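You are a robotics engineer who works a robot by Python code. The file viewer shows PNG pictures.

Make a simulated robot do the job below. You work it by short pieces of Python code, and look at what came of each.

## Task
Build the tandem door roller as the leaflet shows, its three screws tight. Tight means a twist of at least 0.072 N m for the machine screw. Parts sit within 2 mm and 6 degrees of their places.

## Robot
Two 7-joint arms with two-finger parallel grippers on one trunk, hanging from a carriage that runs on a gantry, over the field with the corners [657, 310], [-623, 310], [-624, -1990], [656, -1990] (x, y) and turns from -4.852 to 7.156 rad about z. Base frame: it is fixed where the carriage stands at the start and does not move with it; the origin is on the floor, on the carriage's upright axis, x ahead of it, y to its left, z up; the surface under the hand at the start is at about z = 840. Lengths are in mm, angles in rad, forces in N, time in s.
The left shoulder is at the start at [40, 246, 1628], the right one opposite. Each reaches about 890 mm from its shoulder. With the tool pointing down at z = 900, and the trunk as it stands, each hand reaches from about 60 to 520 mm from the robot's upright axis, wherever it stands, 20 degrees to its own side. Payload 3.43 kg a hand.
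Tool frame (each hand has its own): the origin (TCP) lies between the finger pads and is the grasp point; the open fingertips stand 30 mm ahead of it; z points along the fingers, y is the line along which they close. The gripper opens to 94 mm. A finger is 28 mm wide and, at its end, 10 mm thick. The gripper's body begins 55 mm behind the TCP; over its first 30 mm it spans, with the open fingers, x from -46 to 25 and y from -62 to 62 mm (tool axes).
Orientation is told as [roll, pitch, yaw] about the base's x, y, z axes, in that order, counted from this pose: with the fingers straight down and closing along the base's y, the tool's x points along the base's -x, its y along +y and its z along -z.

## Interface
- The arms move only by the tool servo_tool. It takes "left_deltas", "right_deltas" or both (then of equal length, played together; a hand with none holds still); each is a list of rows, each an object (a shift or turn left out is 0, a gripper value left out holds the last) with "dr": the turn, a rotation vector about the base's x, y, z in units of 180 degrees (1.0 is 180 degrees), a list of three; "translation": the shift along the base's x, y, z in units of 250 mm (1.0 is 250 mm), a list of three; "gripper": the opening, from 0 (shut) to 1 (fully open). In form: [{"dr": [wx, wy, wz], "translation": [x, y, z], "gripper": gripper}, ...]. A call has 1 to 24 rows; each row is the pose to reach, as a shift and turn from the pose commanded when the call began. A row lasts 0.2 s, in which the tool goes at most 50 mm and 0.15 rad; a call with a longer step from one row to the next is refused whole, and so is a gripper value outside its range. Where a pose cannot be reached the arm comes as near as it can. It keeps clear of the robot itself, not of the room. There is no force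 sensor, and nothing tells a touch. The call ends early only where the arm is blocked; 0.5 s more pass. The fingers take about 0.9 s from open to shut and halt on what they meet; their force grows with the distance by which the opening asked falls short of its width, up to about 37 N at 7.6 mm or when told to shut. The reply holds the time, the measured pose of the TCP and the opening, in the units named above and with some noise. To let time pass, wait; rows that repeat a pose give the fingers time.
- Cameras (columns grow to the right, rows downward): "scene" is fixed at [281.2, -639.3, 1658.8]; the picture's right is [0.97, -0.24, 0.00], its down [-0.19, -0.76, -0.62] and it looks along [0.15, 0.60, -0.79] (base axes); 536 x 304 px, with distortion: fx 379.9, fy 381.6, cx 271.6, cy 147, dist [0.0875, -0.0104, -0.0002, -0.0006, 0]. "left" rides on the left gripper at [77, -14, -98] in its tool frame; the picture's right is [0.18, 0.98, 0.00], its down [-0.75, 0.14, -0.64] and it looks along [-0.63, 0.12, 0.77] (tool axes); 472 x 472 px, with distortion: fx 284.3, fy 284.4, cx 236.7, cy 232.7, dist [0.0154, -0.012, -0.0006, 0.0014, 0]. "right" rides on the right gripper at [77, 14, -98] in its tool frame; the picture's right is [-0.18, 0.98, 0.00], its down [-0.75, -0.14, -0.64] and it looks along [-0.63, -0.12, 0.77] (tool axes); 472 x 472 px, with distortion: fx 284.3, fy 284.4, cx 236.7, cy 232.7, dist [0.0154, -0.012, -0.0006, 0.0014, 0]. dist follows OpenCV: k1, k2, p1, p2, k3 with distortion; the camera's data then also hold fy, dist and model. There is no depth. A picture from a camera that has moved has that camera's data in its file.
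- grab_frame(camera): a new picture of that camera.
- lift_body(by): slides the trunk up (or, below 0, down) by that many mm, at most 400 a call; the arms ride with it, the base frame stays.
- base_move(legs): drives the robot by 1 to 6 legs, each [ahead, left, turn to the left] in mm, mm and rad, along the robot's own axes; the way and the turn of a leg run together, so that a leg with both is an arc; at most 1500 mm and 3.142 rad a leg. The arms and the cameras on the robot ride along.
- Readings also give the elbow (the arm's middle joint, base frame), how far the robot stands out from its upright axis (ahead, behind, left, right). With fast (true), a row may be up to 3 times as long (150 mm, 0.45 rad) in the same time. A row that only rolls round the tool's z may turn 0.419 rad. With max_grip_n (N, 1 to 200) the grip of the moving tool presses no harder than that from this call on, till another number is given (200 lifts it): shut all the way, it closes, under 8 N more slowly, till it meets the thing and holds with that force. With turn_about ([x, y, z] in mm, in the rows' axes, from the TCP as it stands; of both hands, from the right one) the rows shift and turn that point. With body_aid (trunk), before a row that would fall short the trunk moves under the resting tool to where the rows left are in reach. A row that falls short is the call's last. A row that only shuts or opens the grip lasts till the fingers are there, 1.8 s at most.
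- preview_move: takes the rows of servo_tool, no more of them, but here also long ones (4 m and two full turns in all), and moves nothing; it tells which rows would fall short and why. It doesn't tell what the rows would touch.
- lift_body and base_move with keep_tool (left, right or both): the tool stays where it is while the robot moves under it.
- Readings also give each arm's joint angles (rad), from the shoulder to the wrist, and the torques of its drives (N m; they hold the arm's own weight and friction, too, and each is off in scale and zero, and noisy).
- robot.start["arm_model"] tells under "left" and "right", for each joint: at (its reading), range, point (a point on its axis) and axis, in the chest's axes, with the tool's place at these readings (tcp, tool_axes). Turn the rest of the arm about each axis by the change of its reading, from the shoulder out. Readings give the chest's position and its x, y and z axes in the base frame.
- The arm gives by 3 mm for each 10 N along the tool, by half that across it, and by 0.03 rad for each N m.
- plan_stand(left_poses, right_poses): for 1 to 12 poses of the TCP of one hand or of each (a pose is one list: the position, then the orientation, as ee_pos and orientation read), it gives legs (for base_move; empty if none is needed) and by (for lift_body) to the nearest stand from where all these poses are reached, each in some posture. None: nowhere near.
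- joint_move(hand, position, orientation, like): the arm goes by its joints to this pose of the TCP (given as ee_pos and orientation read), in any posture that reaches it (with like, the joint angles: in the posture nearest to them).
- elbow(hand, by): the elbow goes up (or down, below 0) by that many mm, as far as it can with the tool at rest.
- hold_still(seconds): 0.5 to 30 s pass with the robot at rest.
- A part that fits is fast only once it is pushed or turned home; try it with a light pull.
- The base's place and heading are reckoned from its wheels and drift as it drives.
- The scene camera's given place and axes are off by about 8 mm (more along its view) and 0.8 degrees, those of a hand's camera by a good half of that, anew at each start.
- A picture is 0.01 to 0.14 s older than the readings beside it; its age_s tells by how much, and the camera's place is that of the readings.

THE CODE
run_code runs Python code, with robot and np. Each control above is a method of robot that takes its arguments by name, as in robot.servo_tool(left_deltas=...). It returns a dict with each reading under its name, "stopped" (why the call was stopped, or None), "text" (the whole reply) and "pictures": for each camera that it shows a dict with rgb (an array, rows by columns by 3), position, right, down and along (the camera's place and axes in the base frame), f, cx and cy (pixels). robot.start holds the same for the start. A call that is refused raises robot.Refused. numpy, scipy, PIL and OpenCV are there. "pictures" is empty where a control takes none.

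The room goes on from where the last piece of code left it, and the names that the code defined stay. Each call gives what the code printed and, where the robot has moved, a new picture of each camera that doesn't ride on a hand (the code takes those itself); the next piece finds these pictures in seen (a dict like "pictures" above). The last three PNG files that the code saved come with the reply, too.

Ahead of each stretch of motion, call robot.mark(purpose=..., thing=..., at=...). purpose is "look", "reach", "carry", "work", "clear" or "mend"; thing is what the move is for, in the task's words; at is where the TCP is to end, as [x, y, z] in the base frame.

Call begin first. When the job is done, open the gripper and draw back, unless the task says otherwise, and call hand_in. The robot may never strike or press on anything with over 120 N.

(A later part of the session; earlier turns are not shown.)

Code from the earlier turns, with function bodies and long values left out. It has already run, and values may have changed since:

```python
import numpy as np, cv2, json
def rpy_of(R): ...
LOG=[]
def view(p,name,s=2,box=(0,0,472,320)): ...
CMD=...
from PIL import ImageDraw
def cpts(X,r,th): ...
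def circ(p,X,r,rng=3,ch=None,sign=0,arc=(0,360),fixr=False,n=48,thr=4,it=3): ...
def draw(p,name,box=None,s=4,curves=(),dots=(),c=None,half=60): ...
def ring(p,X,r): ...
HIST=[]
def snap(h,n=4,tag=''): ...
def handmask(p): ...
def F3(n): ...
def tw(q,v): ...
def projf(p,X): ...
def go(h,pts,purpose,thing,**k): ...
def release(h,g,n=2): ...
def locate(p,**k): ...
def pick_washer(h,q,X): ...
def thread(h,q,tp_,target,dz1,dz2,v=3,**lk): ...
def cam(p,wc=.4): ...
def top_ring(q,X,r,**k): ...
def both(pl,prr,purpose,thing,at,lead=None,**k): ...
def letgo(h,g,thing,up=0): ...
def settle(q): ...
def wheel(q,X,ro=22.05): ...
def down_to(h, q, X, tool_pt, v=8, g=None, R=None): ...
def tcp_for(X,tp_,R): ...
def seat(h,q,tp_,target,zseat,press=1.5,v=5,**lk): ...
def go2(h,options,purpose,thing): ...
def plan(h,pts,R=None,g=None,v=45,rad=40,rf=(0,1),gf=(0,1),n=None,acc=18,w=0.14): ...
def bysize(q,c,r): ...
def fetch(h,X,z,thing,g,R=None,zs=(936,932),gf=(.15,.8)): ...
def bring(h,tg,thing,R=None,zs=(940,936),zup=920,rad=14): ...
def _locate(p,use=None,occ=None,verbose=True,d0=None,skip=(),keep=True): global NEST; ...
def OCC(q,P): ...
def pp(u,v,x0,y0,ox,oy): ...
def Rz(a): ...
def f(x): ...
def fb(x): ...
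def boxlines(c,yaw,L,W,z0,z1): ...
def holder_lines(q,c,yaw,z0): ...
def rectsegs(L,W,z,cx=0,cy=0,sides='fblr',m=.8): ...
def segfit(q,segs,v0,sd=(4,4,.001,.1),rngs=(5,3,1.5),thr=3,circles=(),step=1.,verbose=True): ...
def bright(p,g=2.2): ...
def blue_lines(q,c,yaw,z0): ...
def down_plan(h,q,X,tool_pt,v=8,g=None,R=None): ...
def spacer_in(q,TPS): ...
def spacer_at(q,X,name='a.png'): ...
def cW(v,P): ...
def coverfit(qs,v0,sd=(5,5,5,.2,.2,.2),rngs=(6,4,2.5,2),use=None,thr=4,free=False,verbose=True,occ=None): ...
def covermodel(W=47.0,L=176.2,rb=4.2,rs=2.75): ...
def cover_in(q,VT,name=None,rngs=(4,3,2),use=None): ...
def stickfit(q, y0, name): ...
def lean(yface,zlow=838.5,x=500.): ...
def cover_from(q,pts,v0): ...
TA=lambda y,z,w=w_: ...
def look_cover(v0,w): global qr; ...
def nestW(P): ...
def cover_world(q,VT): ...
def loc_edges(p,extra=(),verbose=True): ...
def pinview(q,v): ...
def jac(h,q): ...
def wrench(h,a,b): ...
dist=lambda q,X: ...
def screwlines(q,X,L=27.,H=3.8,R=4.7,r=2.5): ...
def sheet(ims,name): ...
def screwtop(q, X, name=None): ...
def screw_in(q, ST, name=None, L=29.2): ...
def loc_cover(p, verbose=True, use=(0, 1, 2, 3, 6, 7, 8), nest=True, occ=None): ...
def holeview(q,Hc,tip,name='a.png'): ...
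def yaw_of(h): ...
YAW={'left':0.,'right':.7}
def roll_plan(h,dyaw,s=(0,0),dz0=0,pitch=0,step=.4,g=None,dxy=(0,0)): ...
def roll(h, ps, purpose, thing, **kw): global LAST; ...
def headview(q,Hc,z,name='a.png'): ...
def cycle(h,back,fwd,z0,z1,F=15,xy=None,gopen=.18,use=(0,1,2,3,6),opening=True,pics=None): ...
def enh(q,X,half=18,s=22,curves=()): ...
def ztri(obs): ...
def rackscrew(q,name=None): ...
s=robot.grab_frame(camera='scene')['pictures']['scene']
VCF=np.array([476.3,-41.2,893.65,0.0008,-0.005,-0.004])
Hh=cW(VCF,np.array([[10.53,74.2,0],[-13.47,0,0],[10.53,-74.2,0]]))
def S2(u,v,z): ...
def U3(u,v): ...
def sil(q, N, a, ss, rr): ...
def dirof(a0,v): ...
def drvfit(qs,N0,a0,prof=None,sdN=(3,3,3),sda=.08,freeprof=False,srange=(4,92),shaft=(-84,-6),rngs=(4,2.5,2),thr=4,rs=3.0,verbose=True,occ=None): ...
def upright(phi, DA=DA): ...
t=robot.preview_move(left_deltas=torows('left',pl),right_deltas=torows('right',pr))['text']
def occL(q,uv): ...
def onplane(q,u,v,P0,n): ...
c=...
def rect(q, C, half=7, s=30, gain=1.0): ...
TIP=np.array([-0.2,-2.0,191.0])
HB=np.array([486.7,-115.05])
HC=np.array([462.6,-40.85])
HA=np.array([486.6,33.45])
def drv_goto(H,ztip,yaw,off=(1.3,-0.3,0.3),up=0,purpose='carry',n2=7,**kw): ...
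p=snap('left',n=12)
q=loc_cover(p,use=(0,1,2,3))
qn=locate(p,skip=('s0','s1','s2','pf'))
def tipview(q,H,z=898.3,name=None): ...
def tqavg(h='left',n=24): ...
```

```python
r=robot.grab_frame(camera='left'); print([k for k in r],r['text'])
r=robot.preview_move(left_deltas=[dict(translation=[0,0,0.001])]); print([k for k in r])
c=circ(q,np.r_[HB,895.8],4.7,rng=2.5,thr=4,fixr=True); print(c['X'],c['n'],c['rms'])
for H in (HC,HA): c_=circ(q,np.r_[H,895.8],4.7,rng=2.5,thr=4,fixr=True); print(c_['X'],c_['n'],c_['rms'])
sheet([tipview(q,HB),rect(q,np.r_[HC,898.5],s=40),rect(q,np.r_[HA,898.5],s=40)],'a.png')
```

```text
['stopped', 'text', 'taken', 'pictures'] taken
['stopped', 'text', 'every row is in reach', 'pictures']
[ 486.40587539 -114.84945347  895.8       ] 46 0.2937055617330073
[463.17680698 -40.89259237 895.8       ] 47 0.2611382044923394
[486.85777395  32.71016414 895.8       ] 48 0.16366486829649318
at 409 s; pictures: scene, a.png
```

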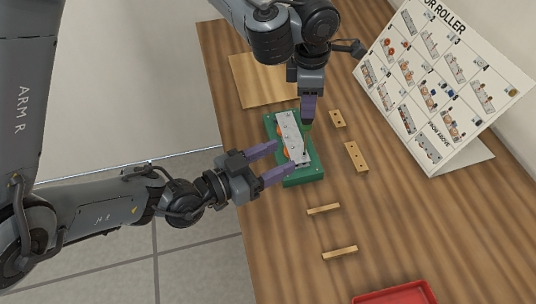

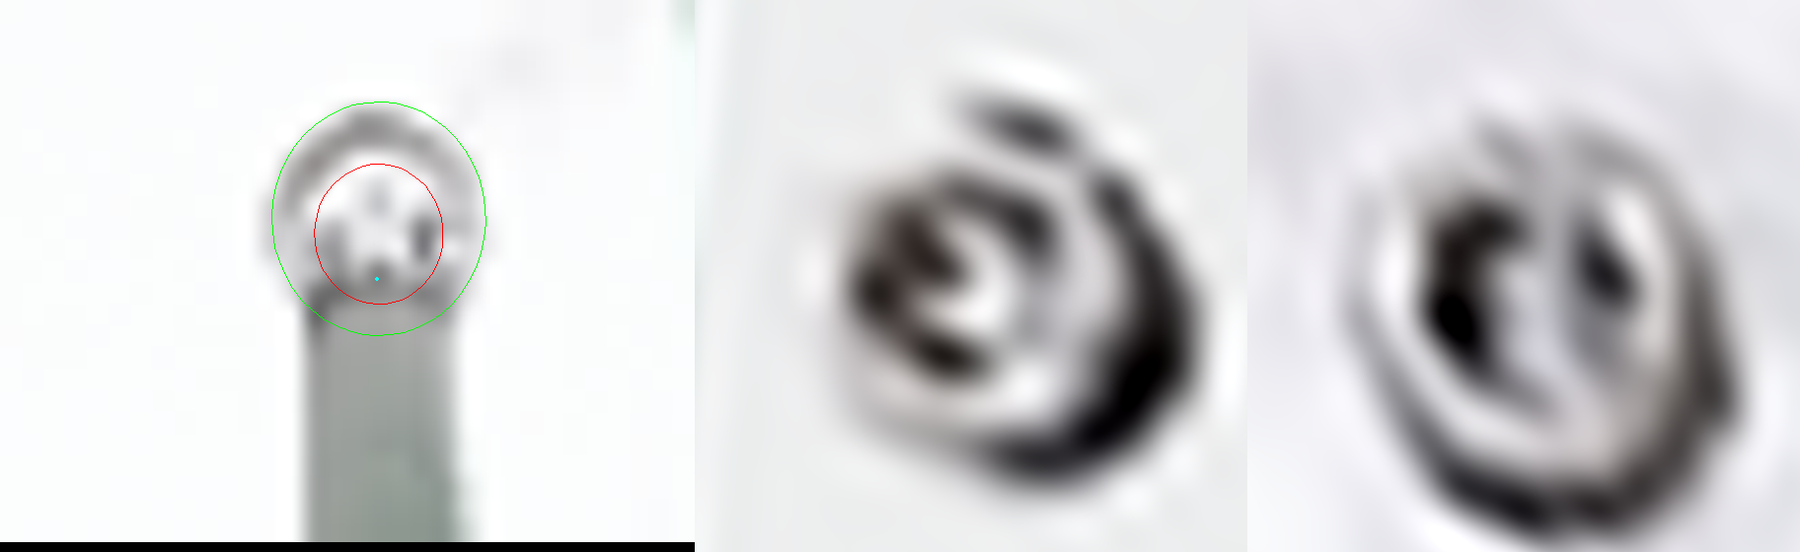

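```python
h0=HIST[-1]
c=CMD['left']['p'].copy()
go('left',[c+[0,0.1,-10]],'reach','screw',v=4)
def drvstate(H,z=898.3,name='a.png',ref=None):
    p=snap('left',n=12); q=loc_cover(p,use=(0,1,2,3)); print('   tip',tw(q,TIP).round(2),'tq',HIST[-1]['tq'])
    if ref is not None: w,s=wrench('left',ref,HIST[-1]); print('   wrench',w.round(2),s.round(2))
    if name: tipview(q,H,z,name)
    return q
q=drvstate(HB,ref=h0)
```

```text
t410.6 left cmd [ 485.  -116.6 1084.7] err [ 0.4 -0.7  4.5] rot [ 0.004  0.004 -0.003] w 28.5 q [0.166, -0.042, -1.171, 1.501, 1.285, -1.716, 2.738] chest 1620.5
T [ 486.35 -118.75 1089.26] T-cmd [ 1.33 -2.12  4.56] rpy [-0.0071 -0.004   2.8476] n 139 med 0.14 sd [0.35 0.36 0.3 ]
   tip [ 486.39 -115.26  898.28] tq [ 4.86 -4.8   1.43  4.37  0.    0.38  0.05]
   wrench [-2.83  4.81 16.48  1.03  0.12 -0.05] [1.59 1.39 3.14 0.59 0.24 0.03]
at 411 s; pictures: scene, a.png
```

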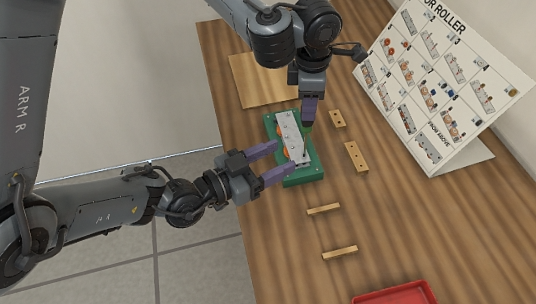

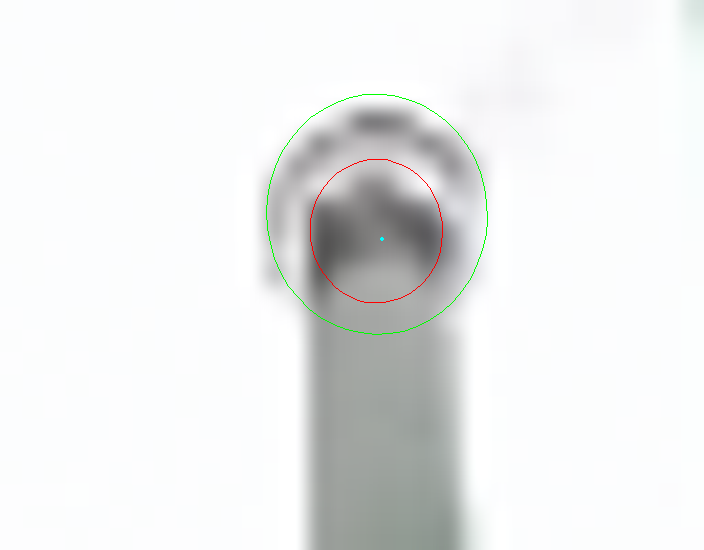

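```python
qa=q
roll('left',roll_plan('left',-1.75,s=TIP[:2],step=.25),'work','screw')
q=drvstate(HB,ref=h0)
```

```text
t412.6 yaw 1.10 cmd [ 483.5 -113.9 1084.7] err [-0.1 -2.   4.1] rot [-0.     0.004  0.015] w 28.5 q [0.033, 0.019, -0.983, 1.644, 0.517, -1.66, 1.588] tq [4.84, -4.62, 0.83, 4.85, -0.31, 0.36, -0.33]
["left joints allow a turn about the tool's z of: [4.014, -2.094]"]
T [ 483.88 -112.68 1087.69] T-cmd [0.35 1.24 2.99] rpy [0.0035 0.0017 1.1151] n 62 med 0.08 sd [0.38 0.38 0.47]
   tip [ 485.02 -113.38  896.69] tq [ 4.84 -4.62  0.83  4.85 -0.31  0.36 -0.33]
   wrench [2.05 0.37 8.34 0.69 0.48 0.33] [1.44 1.25 1.42 0.37 0.43 0.03]
at 413 s; pictures: scene, a.png
```

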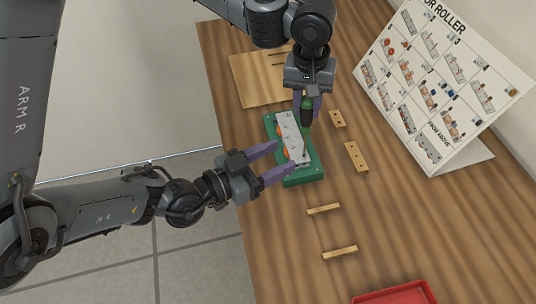

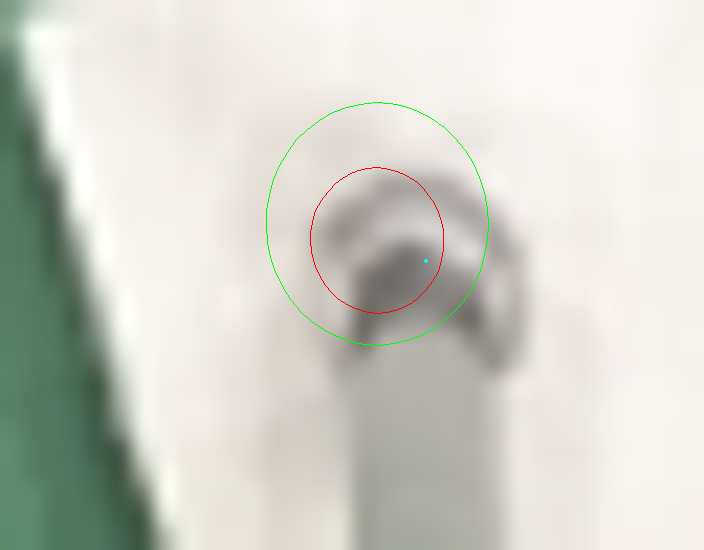

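```python
p=LOG[-1]; qn=locate(p,skip=('s0','s1','s2','pf'),keep=False); print(tw(qn,TIP), tw(cam(p,0),TIP))
P,T,lab=covermodel(46.9,176.5,4.2,2.8)
draw(qn,'a.png',box=(130,30,370,230),s=6,dots=[(projf(qn,cW(VCF,P)),'red'),(q['e'],'yellow')])
tipview(qn,HB,898.3,'b.png')
```

```text
loc T [ 484.66 -115.44 1086.31] T-cmd [ 1.13 -1.52  1.61] rpy [0.0027 0.0026 1.1165] med 0.1 n 69 sd [0.51 0.44 0.98] nest [ 0.005  0.217 -0.   ] r3 r4 pr ff 
[ 485.86507034 -116.35658081  895.307839  ] [ 485.18610473 -115.70062882  897.02235921]
at 413 s; pictures: a.png, b.png
```

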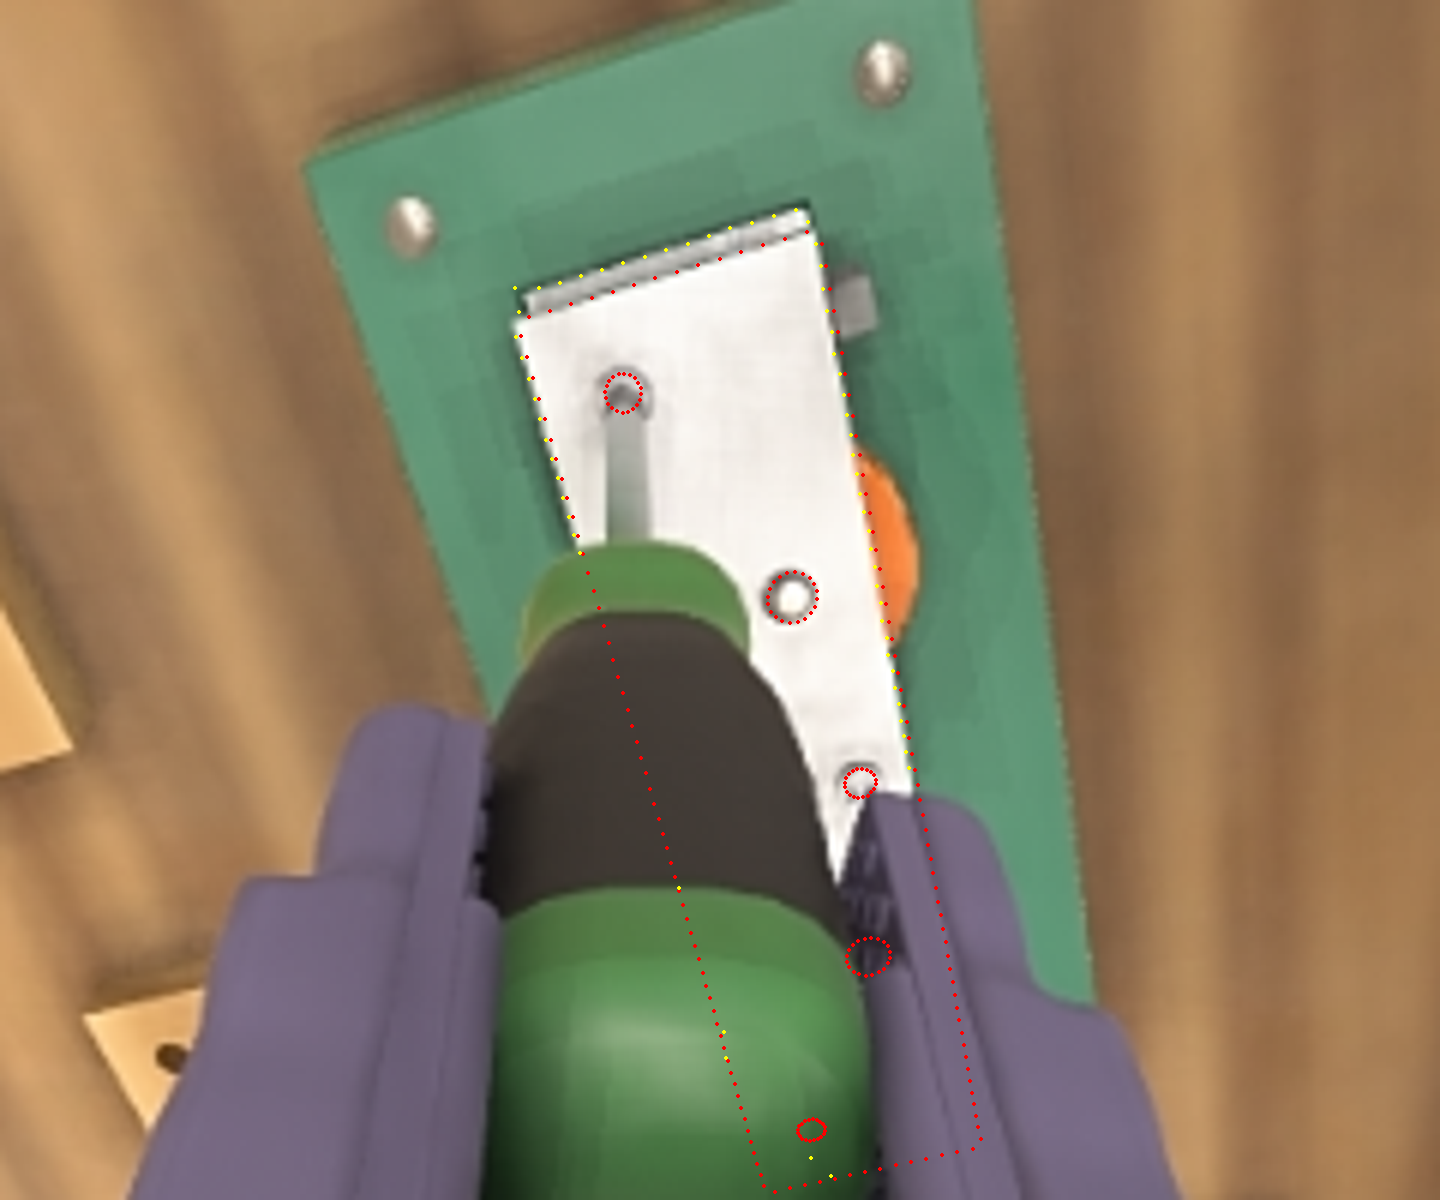

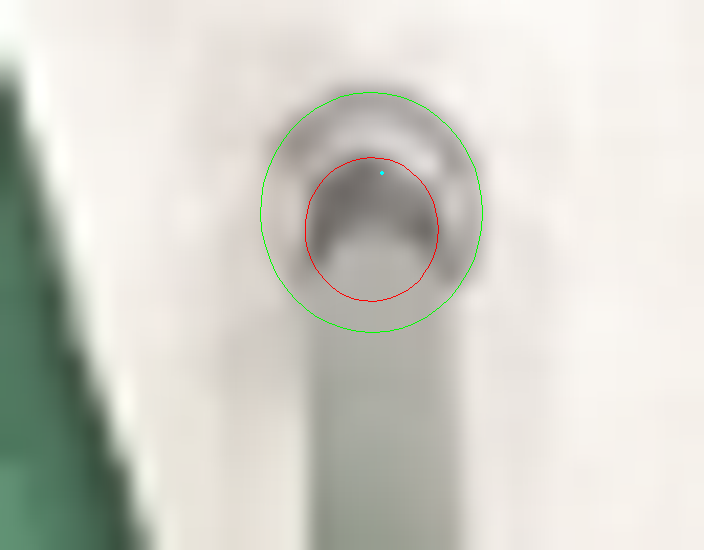

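```python
def drv_next(H,ztip,yaw,off=(1.3,0.0,0.5),rise=14,n2=8,purpose='carry'):
    c=CMD['left']; dy=yaw-YAW['left']; Rn=Rz(dy)@c['R']; p0=c['p']+[0,0,rise]
    ps=[dict(p=c['p']+[0,0,rise*f],R=c['R'],g=c['g'],a=0.) for f in (.25,.65,1)]
    w=np.ones(n2); w[-1]=.5; a2=np.sign(dy)*min(abs(dy),.145*w.sum()); a1=dy-a2
    if abs(a1)>1e-6:
        n=int(np.ceil(abs(a1)/.41))
        for x in np.arange(1,n+1)/n: ps.append(dict(p=p0.copy(),R=Rz(a1*x)@c['R'],g=c['g'],a=a1*x))
    p1=np.r_[H,ztip]-off-Rn@TIP
    for i,x in enumerate(np.cumsum(w)/w.sum()):
        t=(i+1)/n2; u=t*t*(3-2*t); a=a1+a2*x
        ps.append(dict(p=p0+(p1-p0)*u+[0,0,4*np.sin(np.pi*t)],R=Rz(a)@c['R'],g=c['g'],a=a))
    return roll('left',ps,purpose,'screwdriver')
def drvstate(H,z=898.3,name='a.png',ref=None):
    p=snap('left',n=12); q=locate(p,skip=('s0','s1','s2','pf'),keep=False); c=circ(q,np.r_[H,z-2.5],4.7,rng=2.5,thr=4,fixr=True)
    print('   tip',tw(q,TIP).round(2),'head',c['X'].round(2),c['n'],'tq',HIST[-1]['tq'])
    if ref is not None: w,s=wrench('left',ref,HIST[-1]); print('   wrench',w.round(2),s.round(2))
    if name: tipview(q,H,z,name)
    return q
drv_next(HC,904.5,3.0,n2=10)
q=drvstate(HC); view(q,'b.png',s=3)
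```

```text
t416.1 yaw 3.00 cmd [ 461.2  -42.9 1095. ] err [-0.1 -0.   1.7] rot [ 0.002  0.004 -0.   ] w 28.5 q [0.113, 0.201, -1.192, 1.772, 1.258, -1.761, 2.943] tq [5.51, -3.54, 2.78, 6.08, 0.03, 0.07, -0.01]
["left joints allow a turn about the tool's z of: [6.283, -0.175]"]
loc T [ 463.24  -43.61 1095.85] T-cmd [ 2.02 -0.76  0.85] rpy [-8.0000e-04 -2.9000e-03  2.9986e+00] med 0.15 n 122 sd [0.44 0.52 0.1 ] nest [-0.024  0.202 -0.   ] r1 r2 r3 r4 fl fr 
   tip [462.8  -41.37 904.85] head [463.76 -40.17 895.8 ] 46 tq [ 5.51 -3.54  2.78  6.08  0.03  0.07 -0.01]
at 416 s; pictures: scene, a.png, b.png
```

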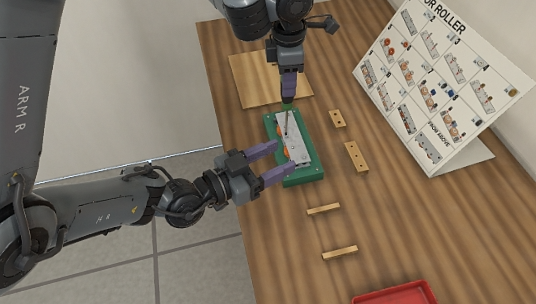

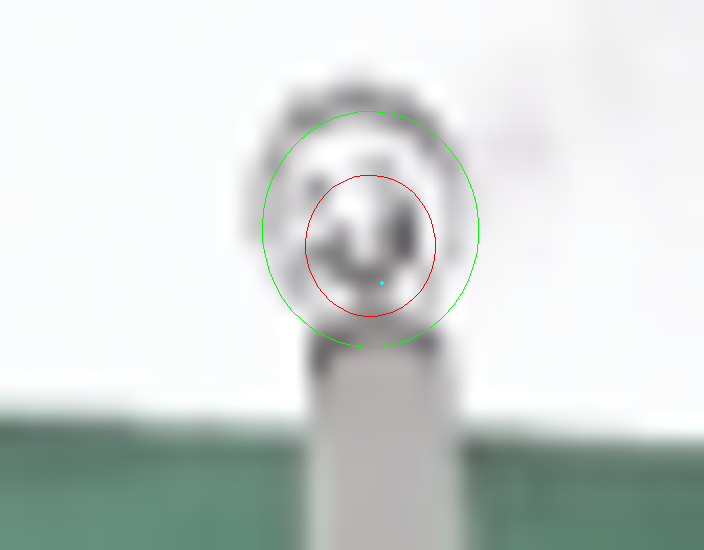

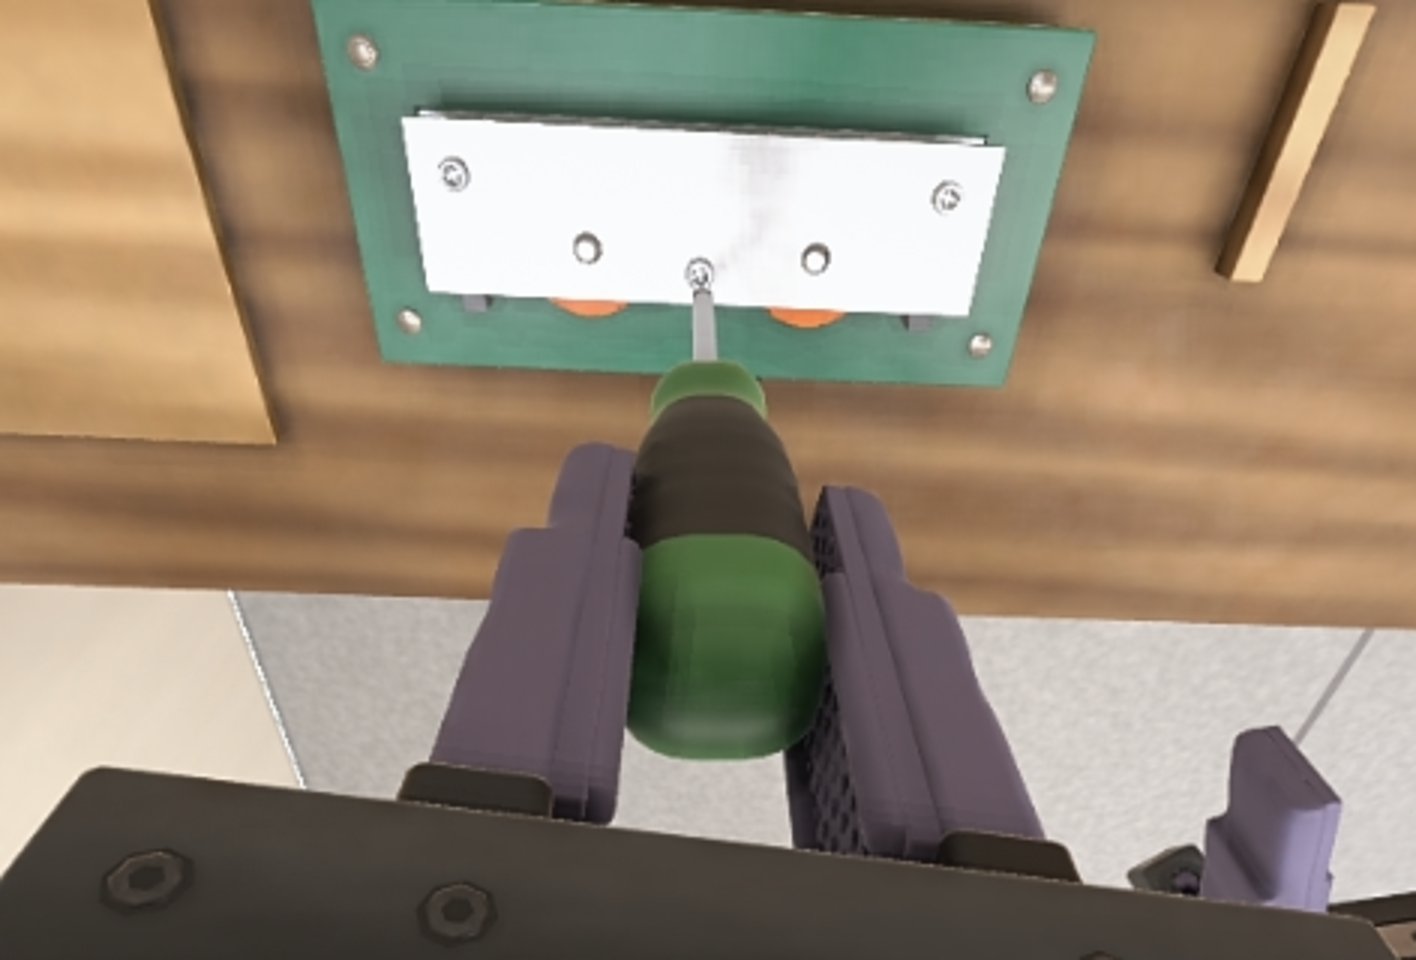

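```python
TIP=np.array([-2.0,-2.3,191.0]); h0=HIST[-1]
c=CMD['left']['p'].copy()
go('left',[c+[2.2,0.45,-3],c+[2.2,0.45,-9.5]],'reach','screw',v=4,rad=1)
q=drvstate([463.2,-40.5],ref=h0)
```

```text
t417.3 left cmd [ 463.4  -42.4 1085.5] err [ 1.3 -1.6  4.9] rot [ 0.005  0.004 -0.004] w 28.5 q [0.091, 0.178, -1.157, 1.744, 1.258, -1.737, 2.906] chest 1621.1
loc T [ 466.07  -43.43 1089.28] T-cmd [ 2.65 -1.02  3.78] rpy [-0.0032 -0.0043  2.9959] med 0.13 n 123 sd [0.43 0.5  0.1 ] nest [-0.024  0.2   -0.   ] r1 r2 r3 r4 fl fr 
   tip [463.7  -40.14 898.3 ] head [463.66 -40.36 895.8 ] 42 tq [ 3.69 -2.14  1.62  4.16  0.05  0.09  0.08]
   wrench [ 2.69  0.22  4.82 -0.53  0.48 -0.09] [1.54 1.15 2.63 0.45 0.26 0.03]
at 417 s; pictures: scene, a.png
```

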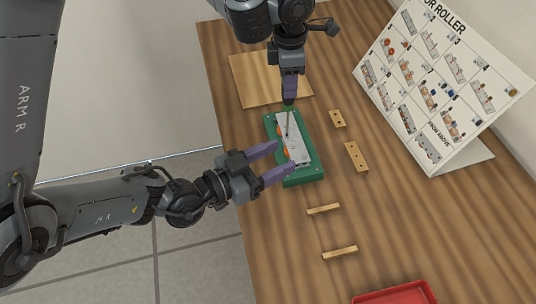

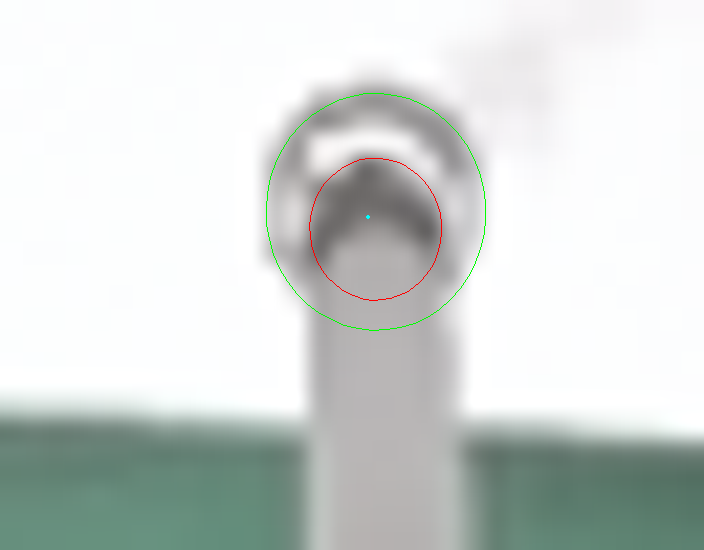

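```python
def tighten(H,step=1.0,lim=-0.16,ymin=-3.9,ref=None):
    qs=[]
    while YAW['left']-step>ymin:
        roll('left',roll_plan('left',-step,s=TIP[:2],step=.3,pitch=.8),'work','screw')
        qs.append(drvstate(H,name=None))
        if HIST[-1]['tq'][6]<lim: break
    return qs
qs=tighten([463.2,-40.5],ymin=-0.2)
sheet([tipview(q,[463.2,-40.5]) for q in qs],'a.png')
```

```text
t418.7 yaw 2.00 cmd [ 460.5  -42.6 1085.4] err [ 1.6 -0.9  3.5] rot [-0.001  0.002  0.004] w 28.5 q [-0.021, 0.187, -1.019, 1.812, 0.867, -1.679, 2.173] tq [3.46, -1.0, 1.17, 4.29, 0.07, 0.05, 0.07]
["left joints allow a turn about the tool's z of: [6.283, -1.222]"]
loc T [ 462.84  -42.05 1086.45] T-cmd [2.33 0.57 1.07] rpy [1.9000e-03 2.0000e-04 2.0036e+00] med 0.07 n 75 sd [0.45 0.52 0.43] nest [-0.016  0.178 -0.   ] r2 r3 ff fl 
   tip [463.78 -39.46 895.44] head [463.5  -39.58 895.8 ] 39 tq [ 3.46 -1.    1.17  4.29  0.07  0.05  0.07]
t420.0 yaw 1.00 cmd [ 458.7  -40.3 1085.2] err [ 2.1 -2.   3.4] rot [-0.002  0.007  0.018] w 28.5 q [-0.11, 0.182, -0.881, 1.854, 0.456, -1.653, 1.463] tq [2.94, -1.81, 1.53, 4.92, -0.34, 0.17, -0.36]
["left joints allow a turn about the tool's z of: [5.76, -2.094]"]
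loc T [ 460.99  -41.03 1087.76] T-cmd [ 2.25 -0.75  2.51] rpy [0.0032 0.004  1.0184] med 0.03 n 34 sd [0.69 1.5  1.88] nest [-0.004  0.192 -0.   ] ff 
   tip [463.07 -40.87 896.74] head [462.94 -40.21 895.8 ] 40 tq [ 2.94 -1.81  1.53  4.92 -0.34  0.17 -0.36]
at 420 s; pictures: scene, a.png
```

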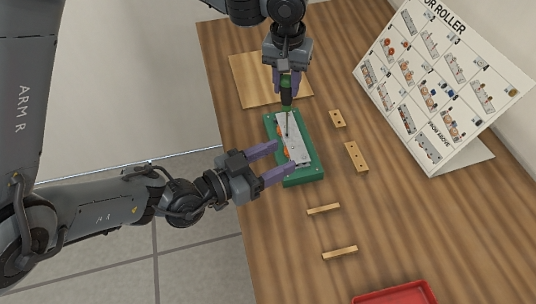

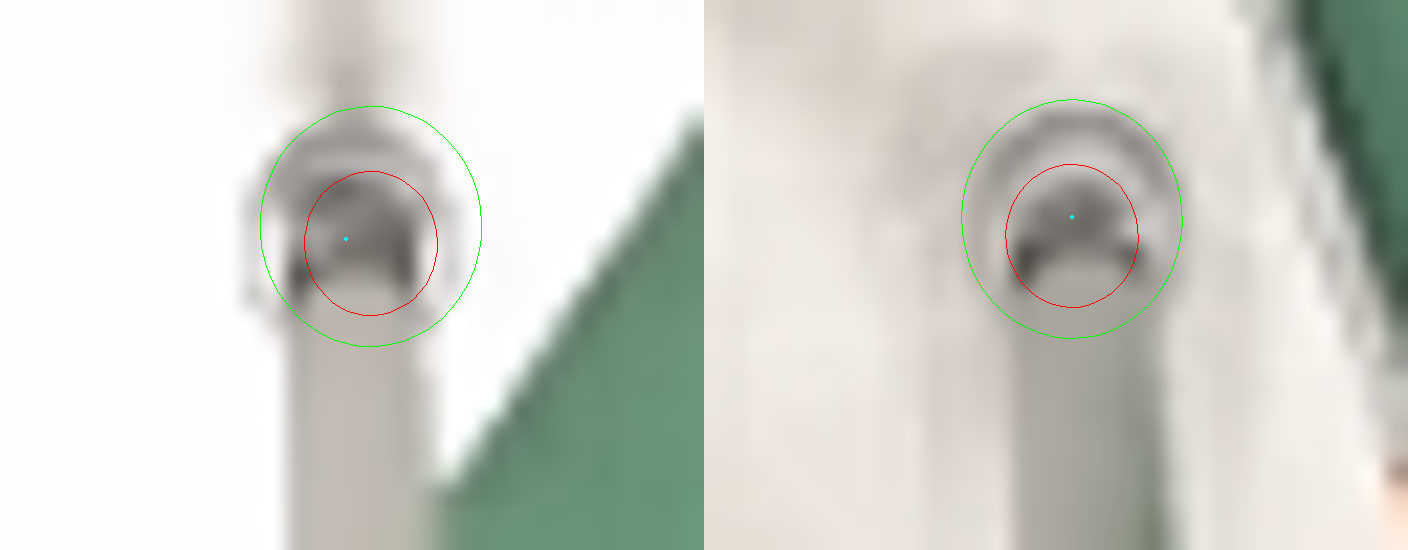

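```python
for i in range(len(LOG)-62,len(LOG)):
    p=LOG[i]; q=cam(p); o=[]
    for nm,H in (('A',HA),('C',HC),('B',HB)):
        X=np.r_[H,897]; uv=projf(q,X)[0]; d=q['position']-X
        if 5<uv[0]<467 and 5<uv[1]<285 and (-d@q['along'])>30 and not handmask(p)[int(uv[1]),int(uv[0])]: o.append(f"{nm} d{np.linalg.norm(d):.0f} az{np.degrees(np.arctan2(d[1],d[0])):.0f} tilt{np.degrees(np.arccos(d[2]/np.linalg.norm(d))):.0f}")
    print(i,p['cam'],p['cmd'].round(),round(rpy_of(p['cmdR'])[2],2),o)
```

```text
167 left [486.  34. 926.] 2.26 ['A d142 az-39 tilt29', 'C d150 az21 tilt34']
168 left [485.  34. 927.] 2.26 ['C d151 az21 tilt34']
169 left [485.  34. 926.] 2.26 ['C d149 az21 tilt34']
170 left [485.  34. 926.] 2.26 ['A d142 az-40 tilt29', 'C d149 az21 tilt34']
171 left [485.  34. 925.] 2.26 ['C d149 az21 tilt34']
172 left [485.  34. 925.] 2.26 ['A d142 az-39 tilt29', 'C d150 az22 tilt34']
173 left [485.  34. 925.] 2.26 ['C d149 az22 tilt34']
174 left [485.  34. 925.] 2.26 ['A d141 az-39 tilt29', 'C d149 az22 tilt34']
175 left [485.  34. 925.] 2.26 ['A d141 az-39 tilt29', 'C d149 az22 tilt34']
176 left [485.  34. 926.] -0.88 ['A d144 az142 tilt30', 'C d175 az105 tilt45']
177 left [618. -86. 926.] 0.0 []
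178 left [622. -86. 898.] 0.0 []
179 left [622. -86. 898.] 0.0 []
180 left [622. -85. 902.] 0.0 []
181 left [622. -85. 893.] 0.0 []
182 left [622. -85. 893.] 0.0 []
183 left [622. -85. 898.] 0.8 []
184 left [622. -86. 905.] 0.0 []
185 left [622. -86. 905.] 0.0 []
186 left [622. -87. 898.] 0.0 []
187 left [628. -88. 899.] 0.0 []
188 left [627. -88. 920.] 0.0 []
189 left [461. -40. 955.] 2.4 ['A d191 az-72 tilt37', 'B d161 az48 tilt19']
190 left [461. -40. 955.] 2.4 ['A d191 az-72 tilt37', 'B d161 az48 tilt19']
191 left [461. -40. 949.] 2.4 ['A d186 az-72 tilt38', 'B d156 az48 tilt20']
192 left [461. -39. 944.] 2.4 ['A d183 az-73 tilt38', 'B d152 az50 tilt20']
193 left [461. -39. 928.] 2.4 ['A d170 az-72 tilt42', 'C d144 az-30 tilt28', 'B d137 az49 tilt23']
194 left [461. -39. 925.] 2.38 ['A d168 az-73 tilt43', 'B d134 az49 tilt23']
195 left [461. -39. 925.] 2.38 ['A d168 az-73 tilt43', 'C d141 az-32 tilt29', 'B d133 az49 tilt23']
196 left [461. -40. 925.] 2.23 ['A d174 az-76 tilt45', 'C d142 az-40 tilt29']
197 left [461. -40. 925.] 2.23 ['A d174 az-76 tilt45', 'C d141 az-40 tilt29']
198 left [461. -40. 926.] 2.85 ['A d154 az-60 tilt36', 'C d142 az-4 tilt29', 'B d149 az57 tilt34']
199 left [461. -40. 925.] 2.23 ['A d174 az-77 tilt45', 'C d141 az-41 tilt29']
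200 left [461. -40. 925.] 2.23 ['A d174 az-77 tilt45', 'C d141 az-41 tilt29']
201 left [486. 100. 985.] -1.57 ['A d228 az96 tilt37']
202 right [ 485. -116.  955.] 2.4 ['B d171 az-54 tilt26']
203 right [ 487. -115.  950.] 2.4 ['B d166 az-52 tilt27']
204 right [ 487. -115.  944.] 2.4 ['B d162 az-53 tilt28']
205 right [ 487. -115.  941.] 2.4 ['B d159 az-53 tilt29']
206 right [ 487. -114.  927.] 2.4 ['B d147 az-52 tilt31']
207 right [ 486. -115.  925.] -2.9 ['C d173 az-35 tilt44', 'B d145 az4 tilt31']
208 right [ 486. -115.  925.] -2.9 ['C d173 az-35 tilt44', 'B d145 az4 tilt31']
209 right [ 486. -114.  925.] -2.9 ['C d174 az-35 tilt44', 'B d145 az4 tilt31']
210 right [ 486. -114.  925.] -2.9 ['C d174 az-35 tilt44', 'B d145 az4 tilt31']
211 right [ 486. -114.  925.] -2.9 ['C d173 az-34 tilt44', 'B d145 az5 tilt32']
212 right [ 345. -318.  935.] -1.57 []
213 right [ 346. -330.  872.] -1.57 []
214 right [ 346. -330. 1002.] -1.57 []
215 left [ 452. -131. 1108.] -1.27 ['B d317 az146 tilt15']
216 right [ 453. -195. 1053.] 0.43 []
217 left [ 470. -190. 1106.] -1.27 ['B d309 az-165 tilt10']
218 right [ 453. -195. 1053.] 0.43 []
219 left [ 470. -190. 1106.] -1.27 ['B d308 az-165 tilt10']
220 right [ 381. -217. 1053.] 0.43 []
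221 left [ 470. -190. 1106.] -1.27 ['B d308 az-165 tilt10']
222 left [ 485. -117. 1095.] 2.85 ['A d339 az-66 tilt30', 'C d318 az-41 tilt23', 'B d301 az-6 tilt13']
223 left [ 485. -117. 1085.] 2.85 ['A d333 az-66 tilt31', 'C d311 az-42 tilt24', 'B d293 az-7 tilt14']
224 left [ 484. -114. 1085.] 1.1 ['A d359 az-95 tilt37', 'B d294 az-106 tilt14']
225 left [ 461.  -43. 1095.] 3.0 ['A d306 az-58 tilt16', 'C d302 az2 tilt13', 'B d307 az59 tilt17']
226 left [ 463.  -42. 1086.] 3.0 ['A d299 az-56 tilt17', 'C d295 az1 tilt14', 'B d300 az58 tilt17']
227 left [ 461.  -43. 1085.] 2.0 ['A d315 az-83 tilt25', 'C d294 az-55 tilt14']
228 left [ 459.  -40. 1085.] 1.0 ['A d322 az-110 tilt28', 'C d294 az-112 tilt14', 'B d290 az172 tilt10']
at 420 s; pictures: none, as the robot has not moved
```

```python
def rect2(q,C,half=9,s=24,circles=()):
    im=rect(q,C,half,s); d=ImageDraw.Draw(im)
    for (cx,cy,cz,r,col) in circles:
        P=cpts(np.array([cx,cy,cz]),r,np.linspace(0,2*np.pi,60)); o=q['position']; Q=o+(P-o)*((C[2]-o[2])/(P[:,2]-o[2]))[:,None]
        d.line([((x-C[0]+half)*s,(half-(y-C[1]))*s) for x,y,_ in Q],fill=col,width=1)
    return im
QQ={}
rows=[]
for H,idx in ((Hh[0],(167,175,176,200)),(Hh[1],(195,197,198,200))):
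    ims=[]
    for i in idx:
        q=QQ[i]=loc_cover(LOG[i],use=(0,1,2,3,6) if i<180 else (0,1,2,3,7),verbose=True)
        ims.append(rect2(q,np.r_[H[:2],893.65],circles=[(H[0],H[1],893.65,4.7,'lime'),(H[0],H[1],897.45,2.8,'red')]))
    rows.append(ims)
sheet(rows[0],'a.png'); sheet(rows[1],'b.png')
```

```text
T [487.28  32.03 925.91] T-cmd [ 1.78 -1.77 -0.19] rpy [ 2.0000e-03 -6.0000e-04  2.2604e+00] n 79 med 0.07 sd [0.06 0.1  0.13]
T [487.1   34.46 925.4 ] T-cmd [1.9  0.16 0.4 ] rpy [5.000e-04 3.000e-04 2.266e+00] n 78 med 0.07 sd [0.07 0.1  0.13]
T [486.43  33.82 926.15] T-cmd [ 1.23 -0.48  0.45] rpy [-2.500e-03 -8.000e-04 -8.703e-01] n 81 med 0.09 sd [0.07 0.06 0.16]
T [462.08 -41.28 925.52] T-cmd [ 0.68 -1.28  0.52] rpy [-2.5000e-03 -1.9000e-03  2.2311e+00] n 109 med 0.1 sd [0.05 0.07 0.05]
T [461.69 -40.01 925.45] T-cmd [ 1.02 -1.01  0.55] rpy [1.4000e-03 1.4000e-03 2.3865e+00] n 130 med 0.09 sd [0.04 0.07 0.04]
T [462.95 -41.24 925.71] T-cmd [ 1.55 -1.24  0.61] rpy [ 4.6000e-03 -5.0000e-04  2.2385e+00] n 112 med 0.09 sd [0.05 0.07 0.05]
T [462.83 -41.45 925.81] T-cmd [ 1.43 -1.45  0.21] rpy [-2.0000e-04  1.5000e-03  2.8531e+00] n 146 med 0.1 sd [0.04 0.09 0.04]
T [462.08 -41.28 925.52] T-cmd [ 0.68 -1.28  0.52] rpy [-2.5000e-03 -1.9000e-03  2.2311e+00] n 109 med 0.1 sd [0.05 0.07 0.05]
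at 420 s; pictures: a.png, b.png
```

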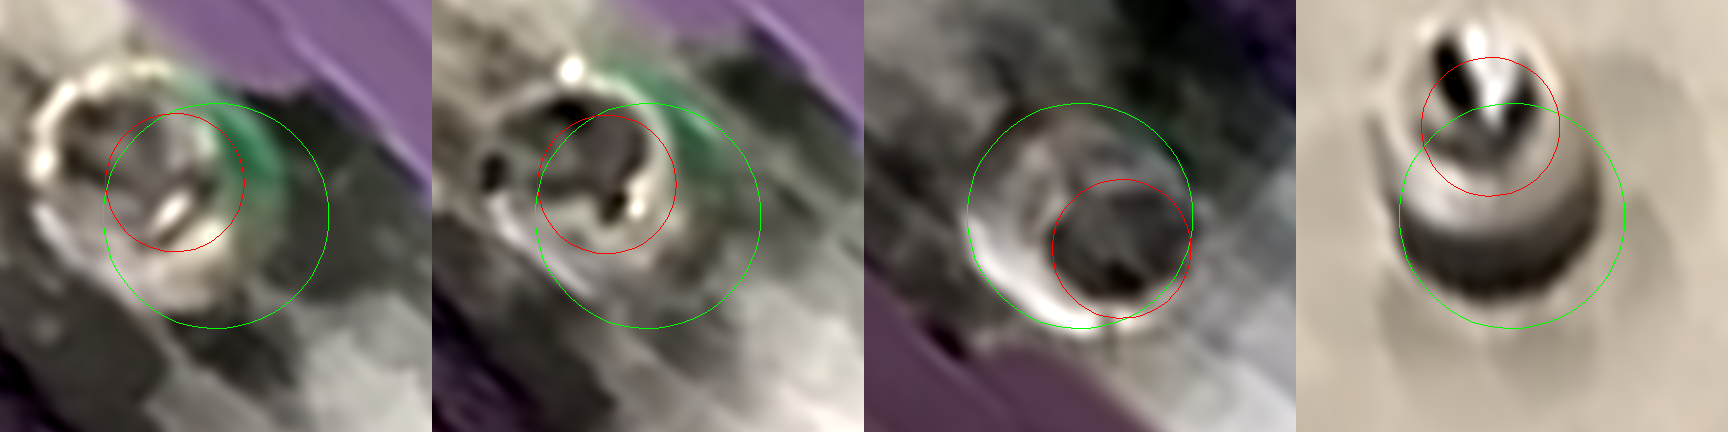

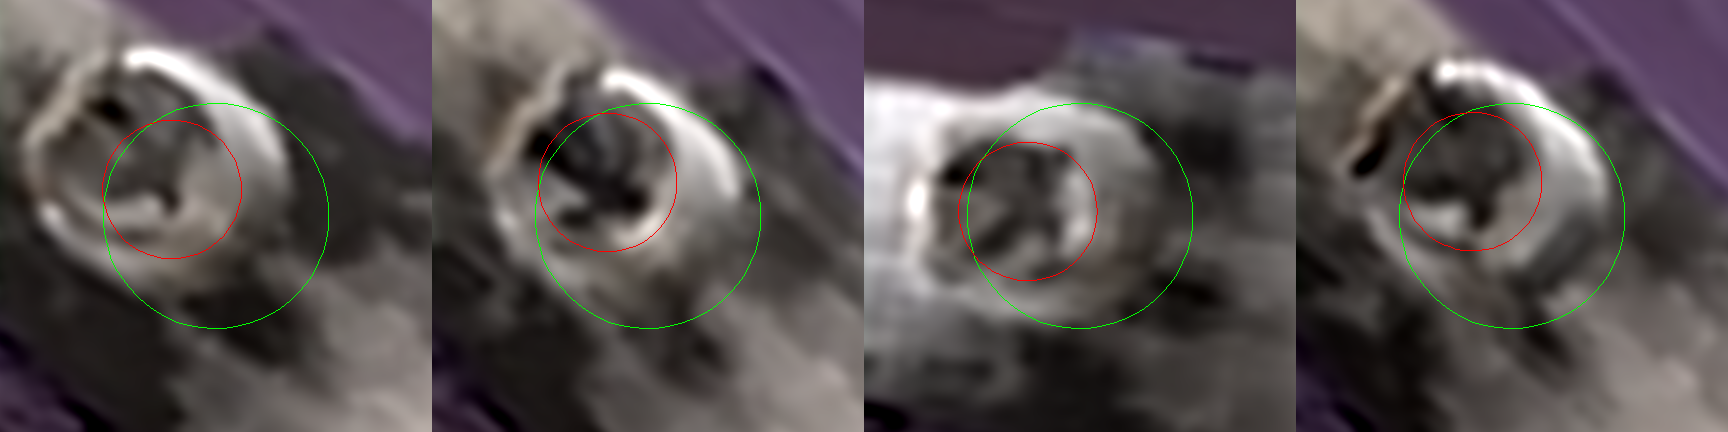

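```python
drv_next(HA,905,2.85,n2=10)
q=drvstate(HA); view(q,'b.png',s=3)
```

```text
t423.5 yaw 2.85 cmd [ 486.6   30.7 1095.5] err [-0.4 -0.5  0.8] rot [-0.004 -0.001  0.001] w 28.3 q [-0.024, 0.264, -0.909, 1.861, 1.164, -1.724, 2.627] tq [5.44, -0.83, 1.88, 6.7, 0.08, 0.09, -0.01]
["left joints allow a turn about the tool's z of: [6.283, -0.524]"]
loc T [ 488.86   29.89 1095.83] T-cmd [ 2.31 -0.79  0.33] rpy [3.8000e-03 2.4000e-03 2.8508e+00] med 0.12 n 112 sd [0.47 0.49 0.26] nest [-0.032  0.199 -0.   ] r1 r2 r3 r4 fl fr 
   tip [487.84  31.84 904.82] head [487.23  33.98 895.8 ] 48 tq [ 5.44 -0.83  1.88  6.7   0.08  0.09 -0.01]
at 423 s; pictures: scene, a.png, b.png
```

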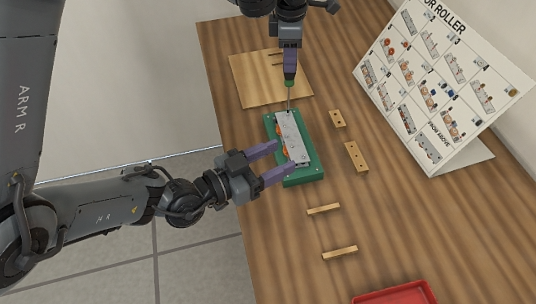

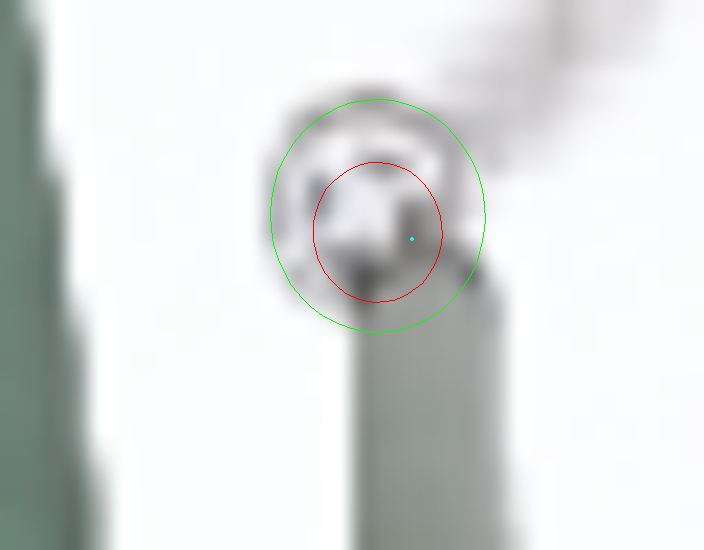

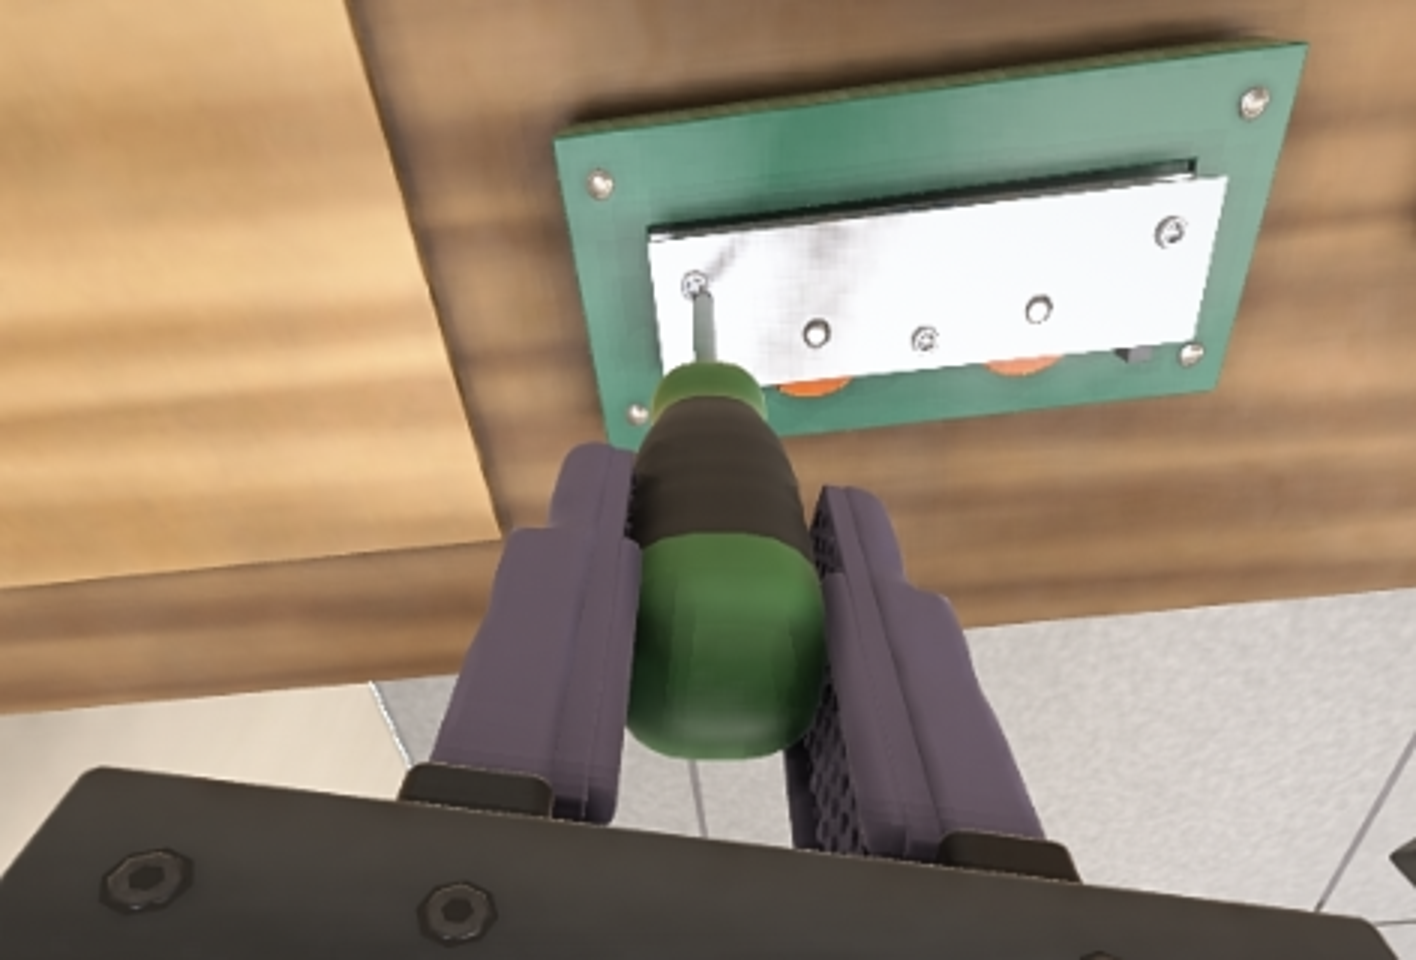

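```python
TIP=np.array([-2.7,-1.9,191.0]); h0=HIST[-1]
c=CMD['left']['p'].copy()
go('left',[c+[-0.2,2.1,-3],c+[-0.2,2.1,-9.6]],'reach','screw',v=4,rad=1)
HA2=[486.9,33.8]
q=drvstate(HA2,ref=h0)
```

```text
t424.5 left cmd [ 486.4   32.8 1085.9] err [1.4 0.5 5.1] rot [-0.005 -0.003  0.001] w 28.3 q [-0.047, 0.241, -0.878, 1.843, 1.166, -1.7, 2.59] chest 1621.2
loc T [ 488.96   32.49 1089.94] T-cmd [ 2.61 -0.28  4.04] rpy [0.0049 0.0031 2.8499] med 0.15 n 121 sd [0.47 0.47 0.27] nest [-0.023  0.197  0.   ] r1 r2 r3 r4 fl fr 
   tip [487.22  34.03 898.93] head [486.72  33.94 895.8 ] 40 tq [ 2.27  0.22  0.62  3.88  0.11 -0.19 -0.03]
   wrench [2.32 0.32 9.02 0.14 0.21 0.02] [1.6  0.76 2.47 0.52 0.22 0.03]
at 425 s; pictures: scene, a.png
```

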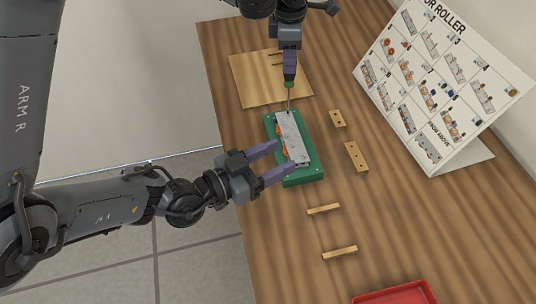

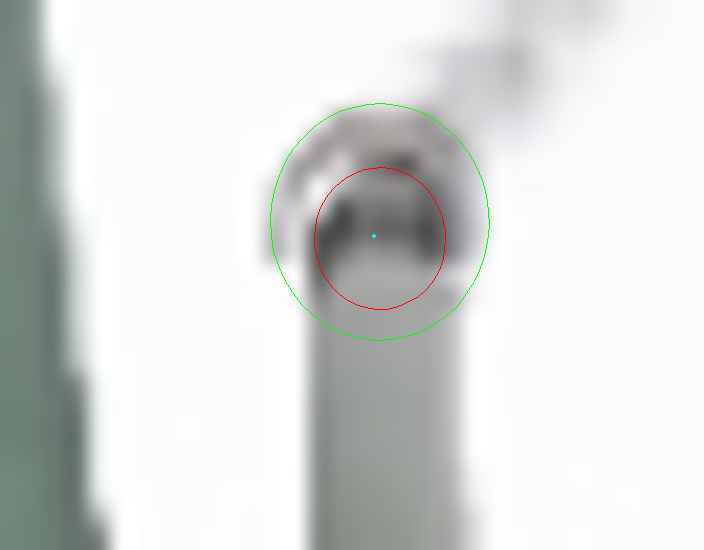

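```python
qs=tighten(HA2,step=1.1,ymin=-4.0)
sheet([tipview(q,HA2) for q in qs],'a.png')
```

```text
t425.9 yaw 1.75 cmd [ 482.9   32.4 1085.8] err [-0.3 -0.7  4.1] rot [-0.003 -0.003  0.005] w 28.3 q [-0.157, 0.223, -0.742, 1.902, 0.737, -1.655, 1.792] tq [1.93, -0.06, 1.69, 4.26, 0.06, 0.06, 0.06]
["left joints allow a turn about the tool's z of: [6.109, -1.571]"]
loc T [ 484.68   31.56 1089.3 ] T-cmd [ 1.75 -0.81  3.54] rpy [-0.0035  0.0037  1.756 ] med 0.07 n 67 sd [0.47 0.55 1.  ] nest [-0.016  0.2   -0.   ] r1 r2 ff fl 
   tip [486.83  34.   898.3 ] head [486.43  33.93 895.8 ] 40 tq [ 1.93 -0.06  1.69  4.26  0.06  0.06  0.06]
t427.4 yaw 0.65 cmd [ 481.    35.2 1085.6] err [ 0.2 -1.1  3.2] rot [-0.006  0.     0.008] w 28.3 q [-0.248, 0.178, -0.572, 1.937, 0.283, -1.63, 0.979] tq [2.24, -0.19, 0.79, 4.98, 0.06, -0.08, -0.06]
["left joints allow a turn about the tool's z of: [5.061, -2.793]"]
loc T [ 483.12   34.68 1088.11] T-cmd [ 2.11 -0.57  2.49] rpy [-0.006   0.0034  0.657 ] med 0.04 n 79 sd [0.5  0.49 0.75] nest [-0.013  0.195  0.   ] r1 r2 ff fl 
   tip [486.6   33.52 897.11] head [485.83  35.44 895.8 ] 31 tq [ 2.24 -0.19  0.79  4.98  0.06 -0.08 -0.06]
t428.8 yaw -0.45 cmd [ 482.7   38.3 1085.5] err [ 1.6 -0.1  3.1] rot [-0.011  0.003  0.021] w 28.3 q [-0.29, 0.105, -0.405, 1.939, -0.176, -1.632, 0.168] tq [1.21, 0.38, 0.62, 4.75, -0.44, 0.15, -0.43]
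["left joints allow a turn about the tool's z of: [4.014, -3.84]"]
loc T [ 485.26   38.28 1088.97] T-cmd [2.55 0.03 3.49] rpy [-0.011  -0.0018 -0.4291] med 0.08 n 180 sd [0.44 0.4  0.28] nest [-0.01   0.185 -0.   ] r1 r2 r3 r4 ff fl fr 
   tip [486.37  33.38 898.01] head [489.55  34.01 895.8 ] 41 tq [ 1.21  0.38  0.62  4.75 -0.44  0.15 -0.43]
at 429 s; pictures: scene, a.png
```

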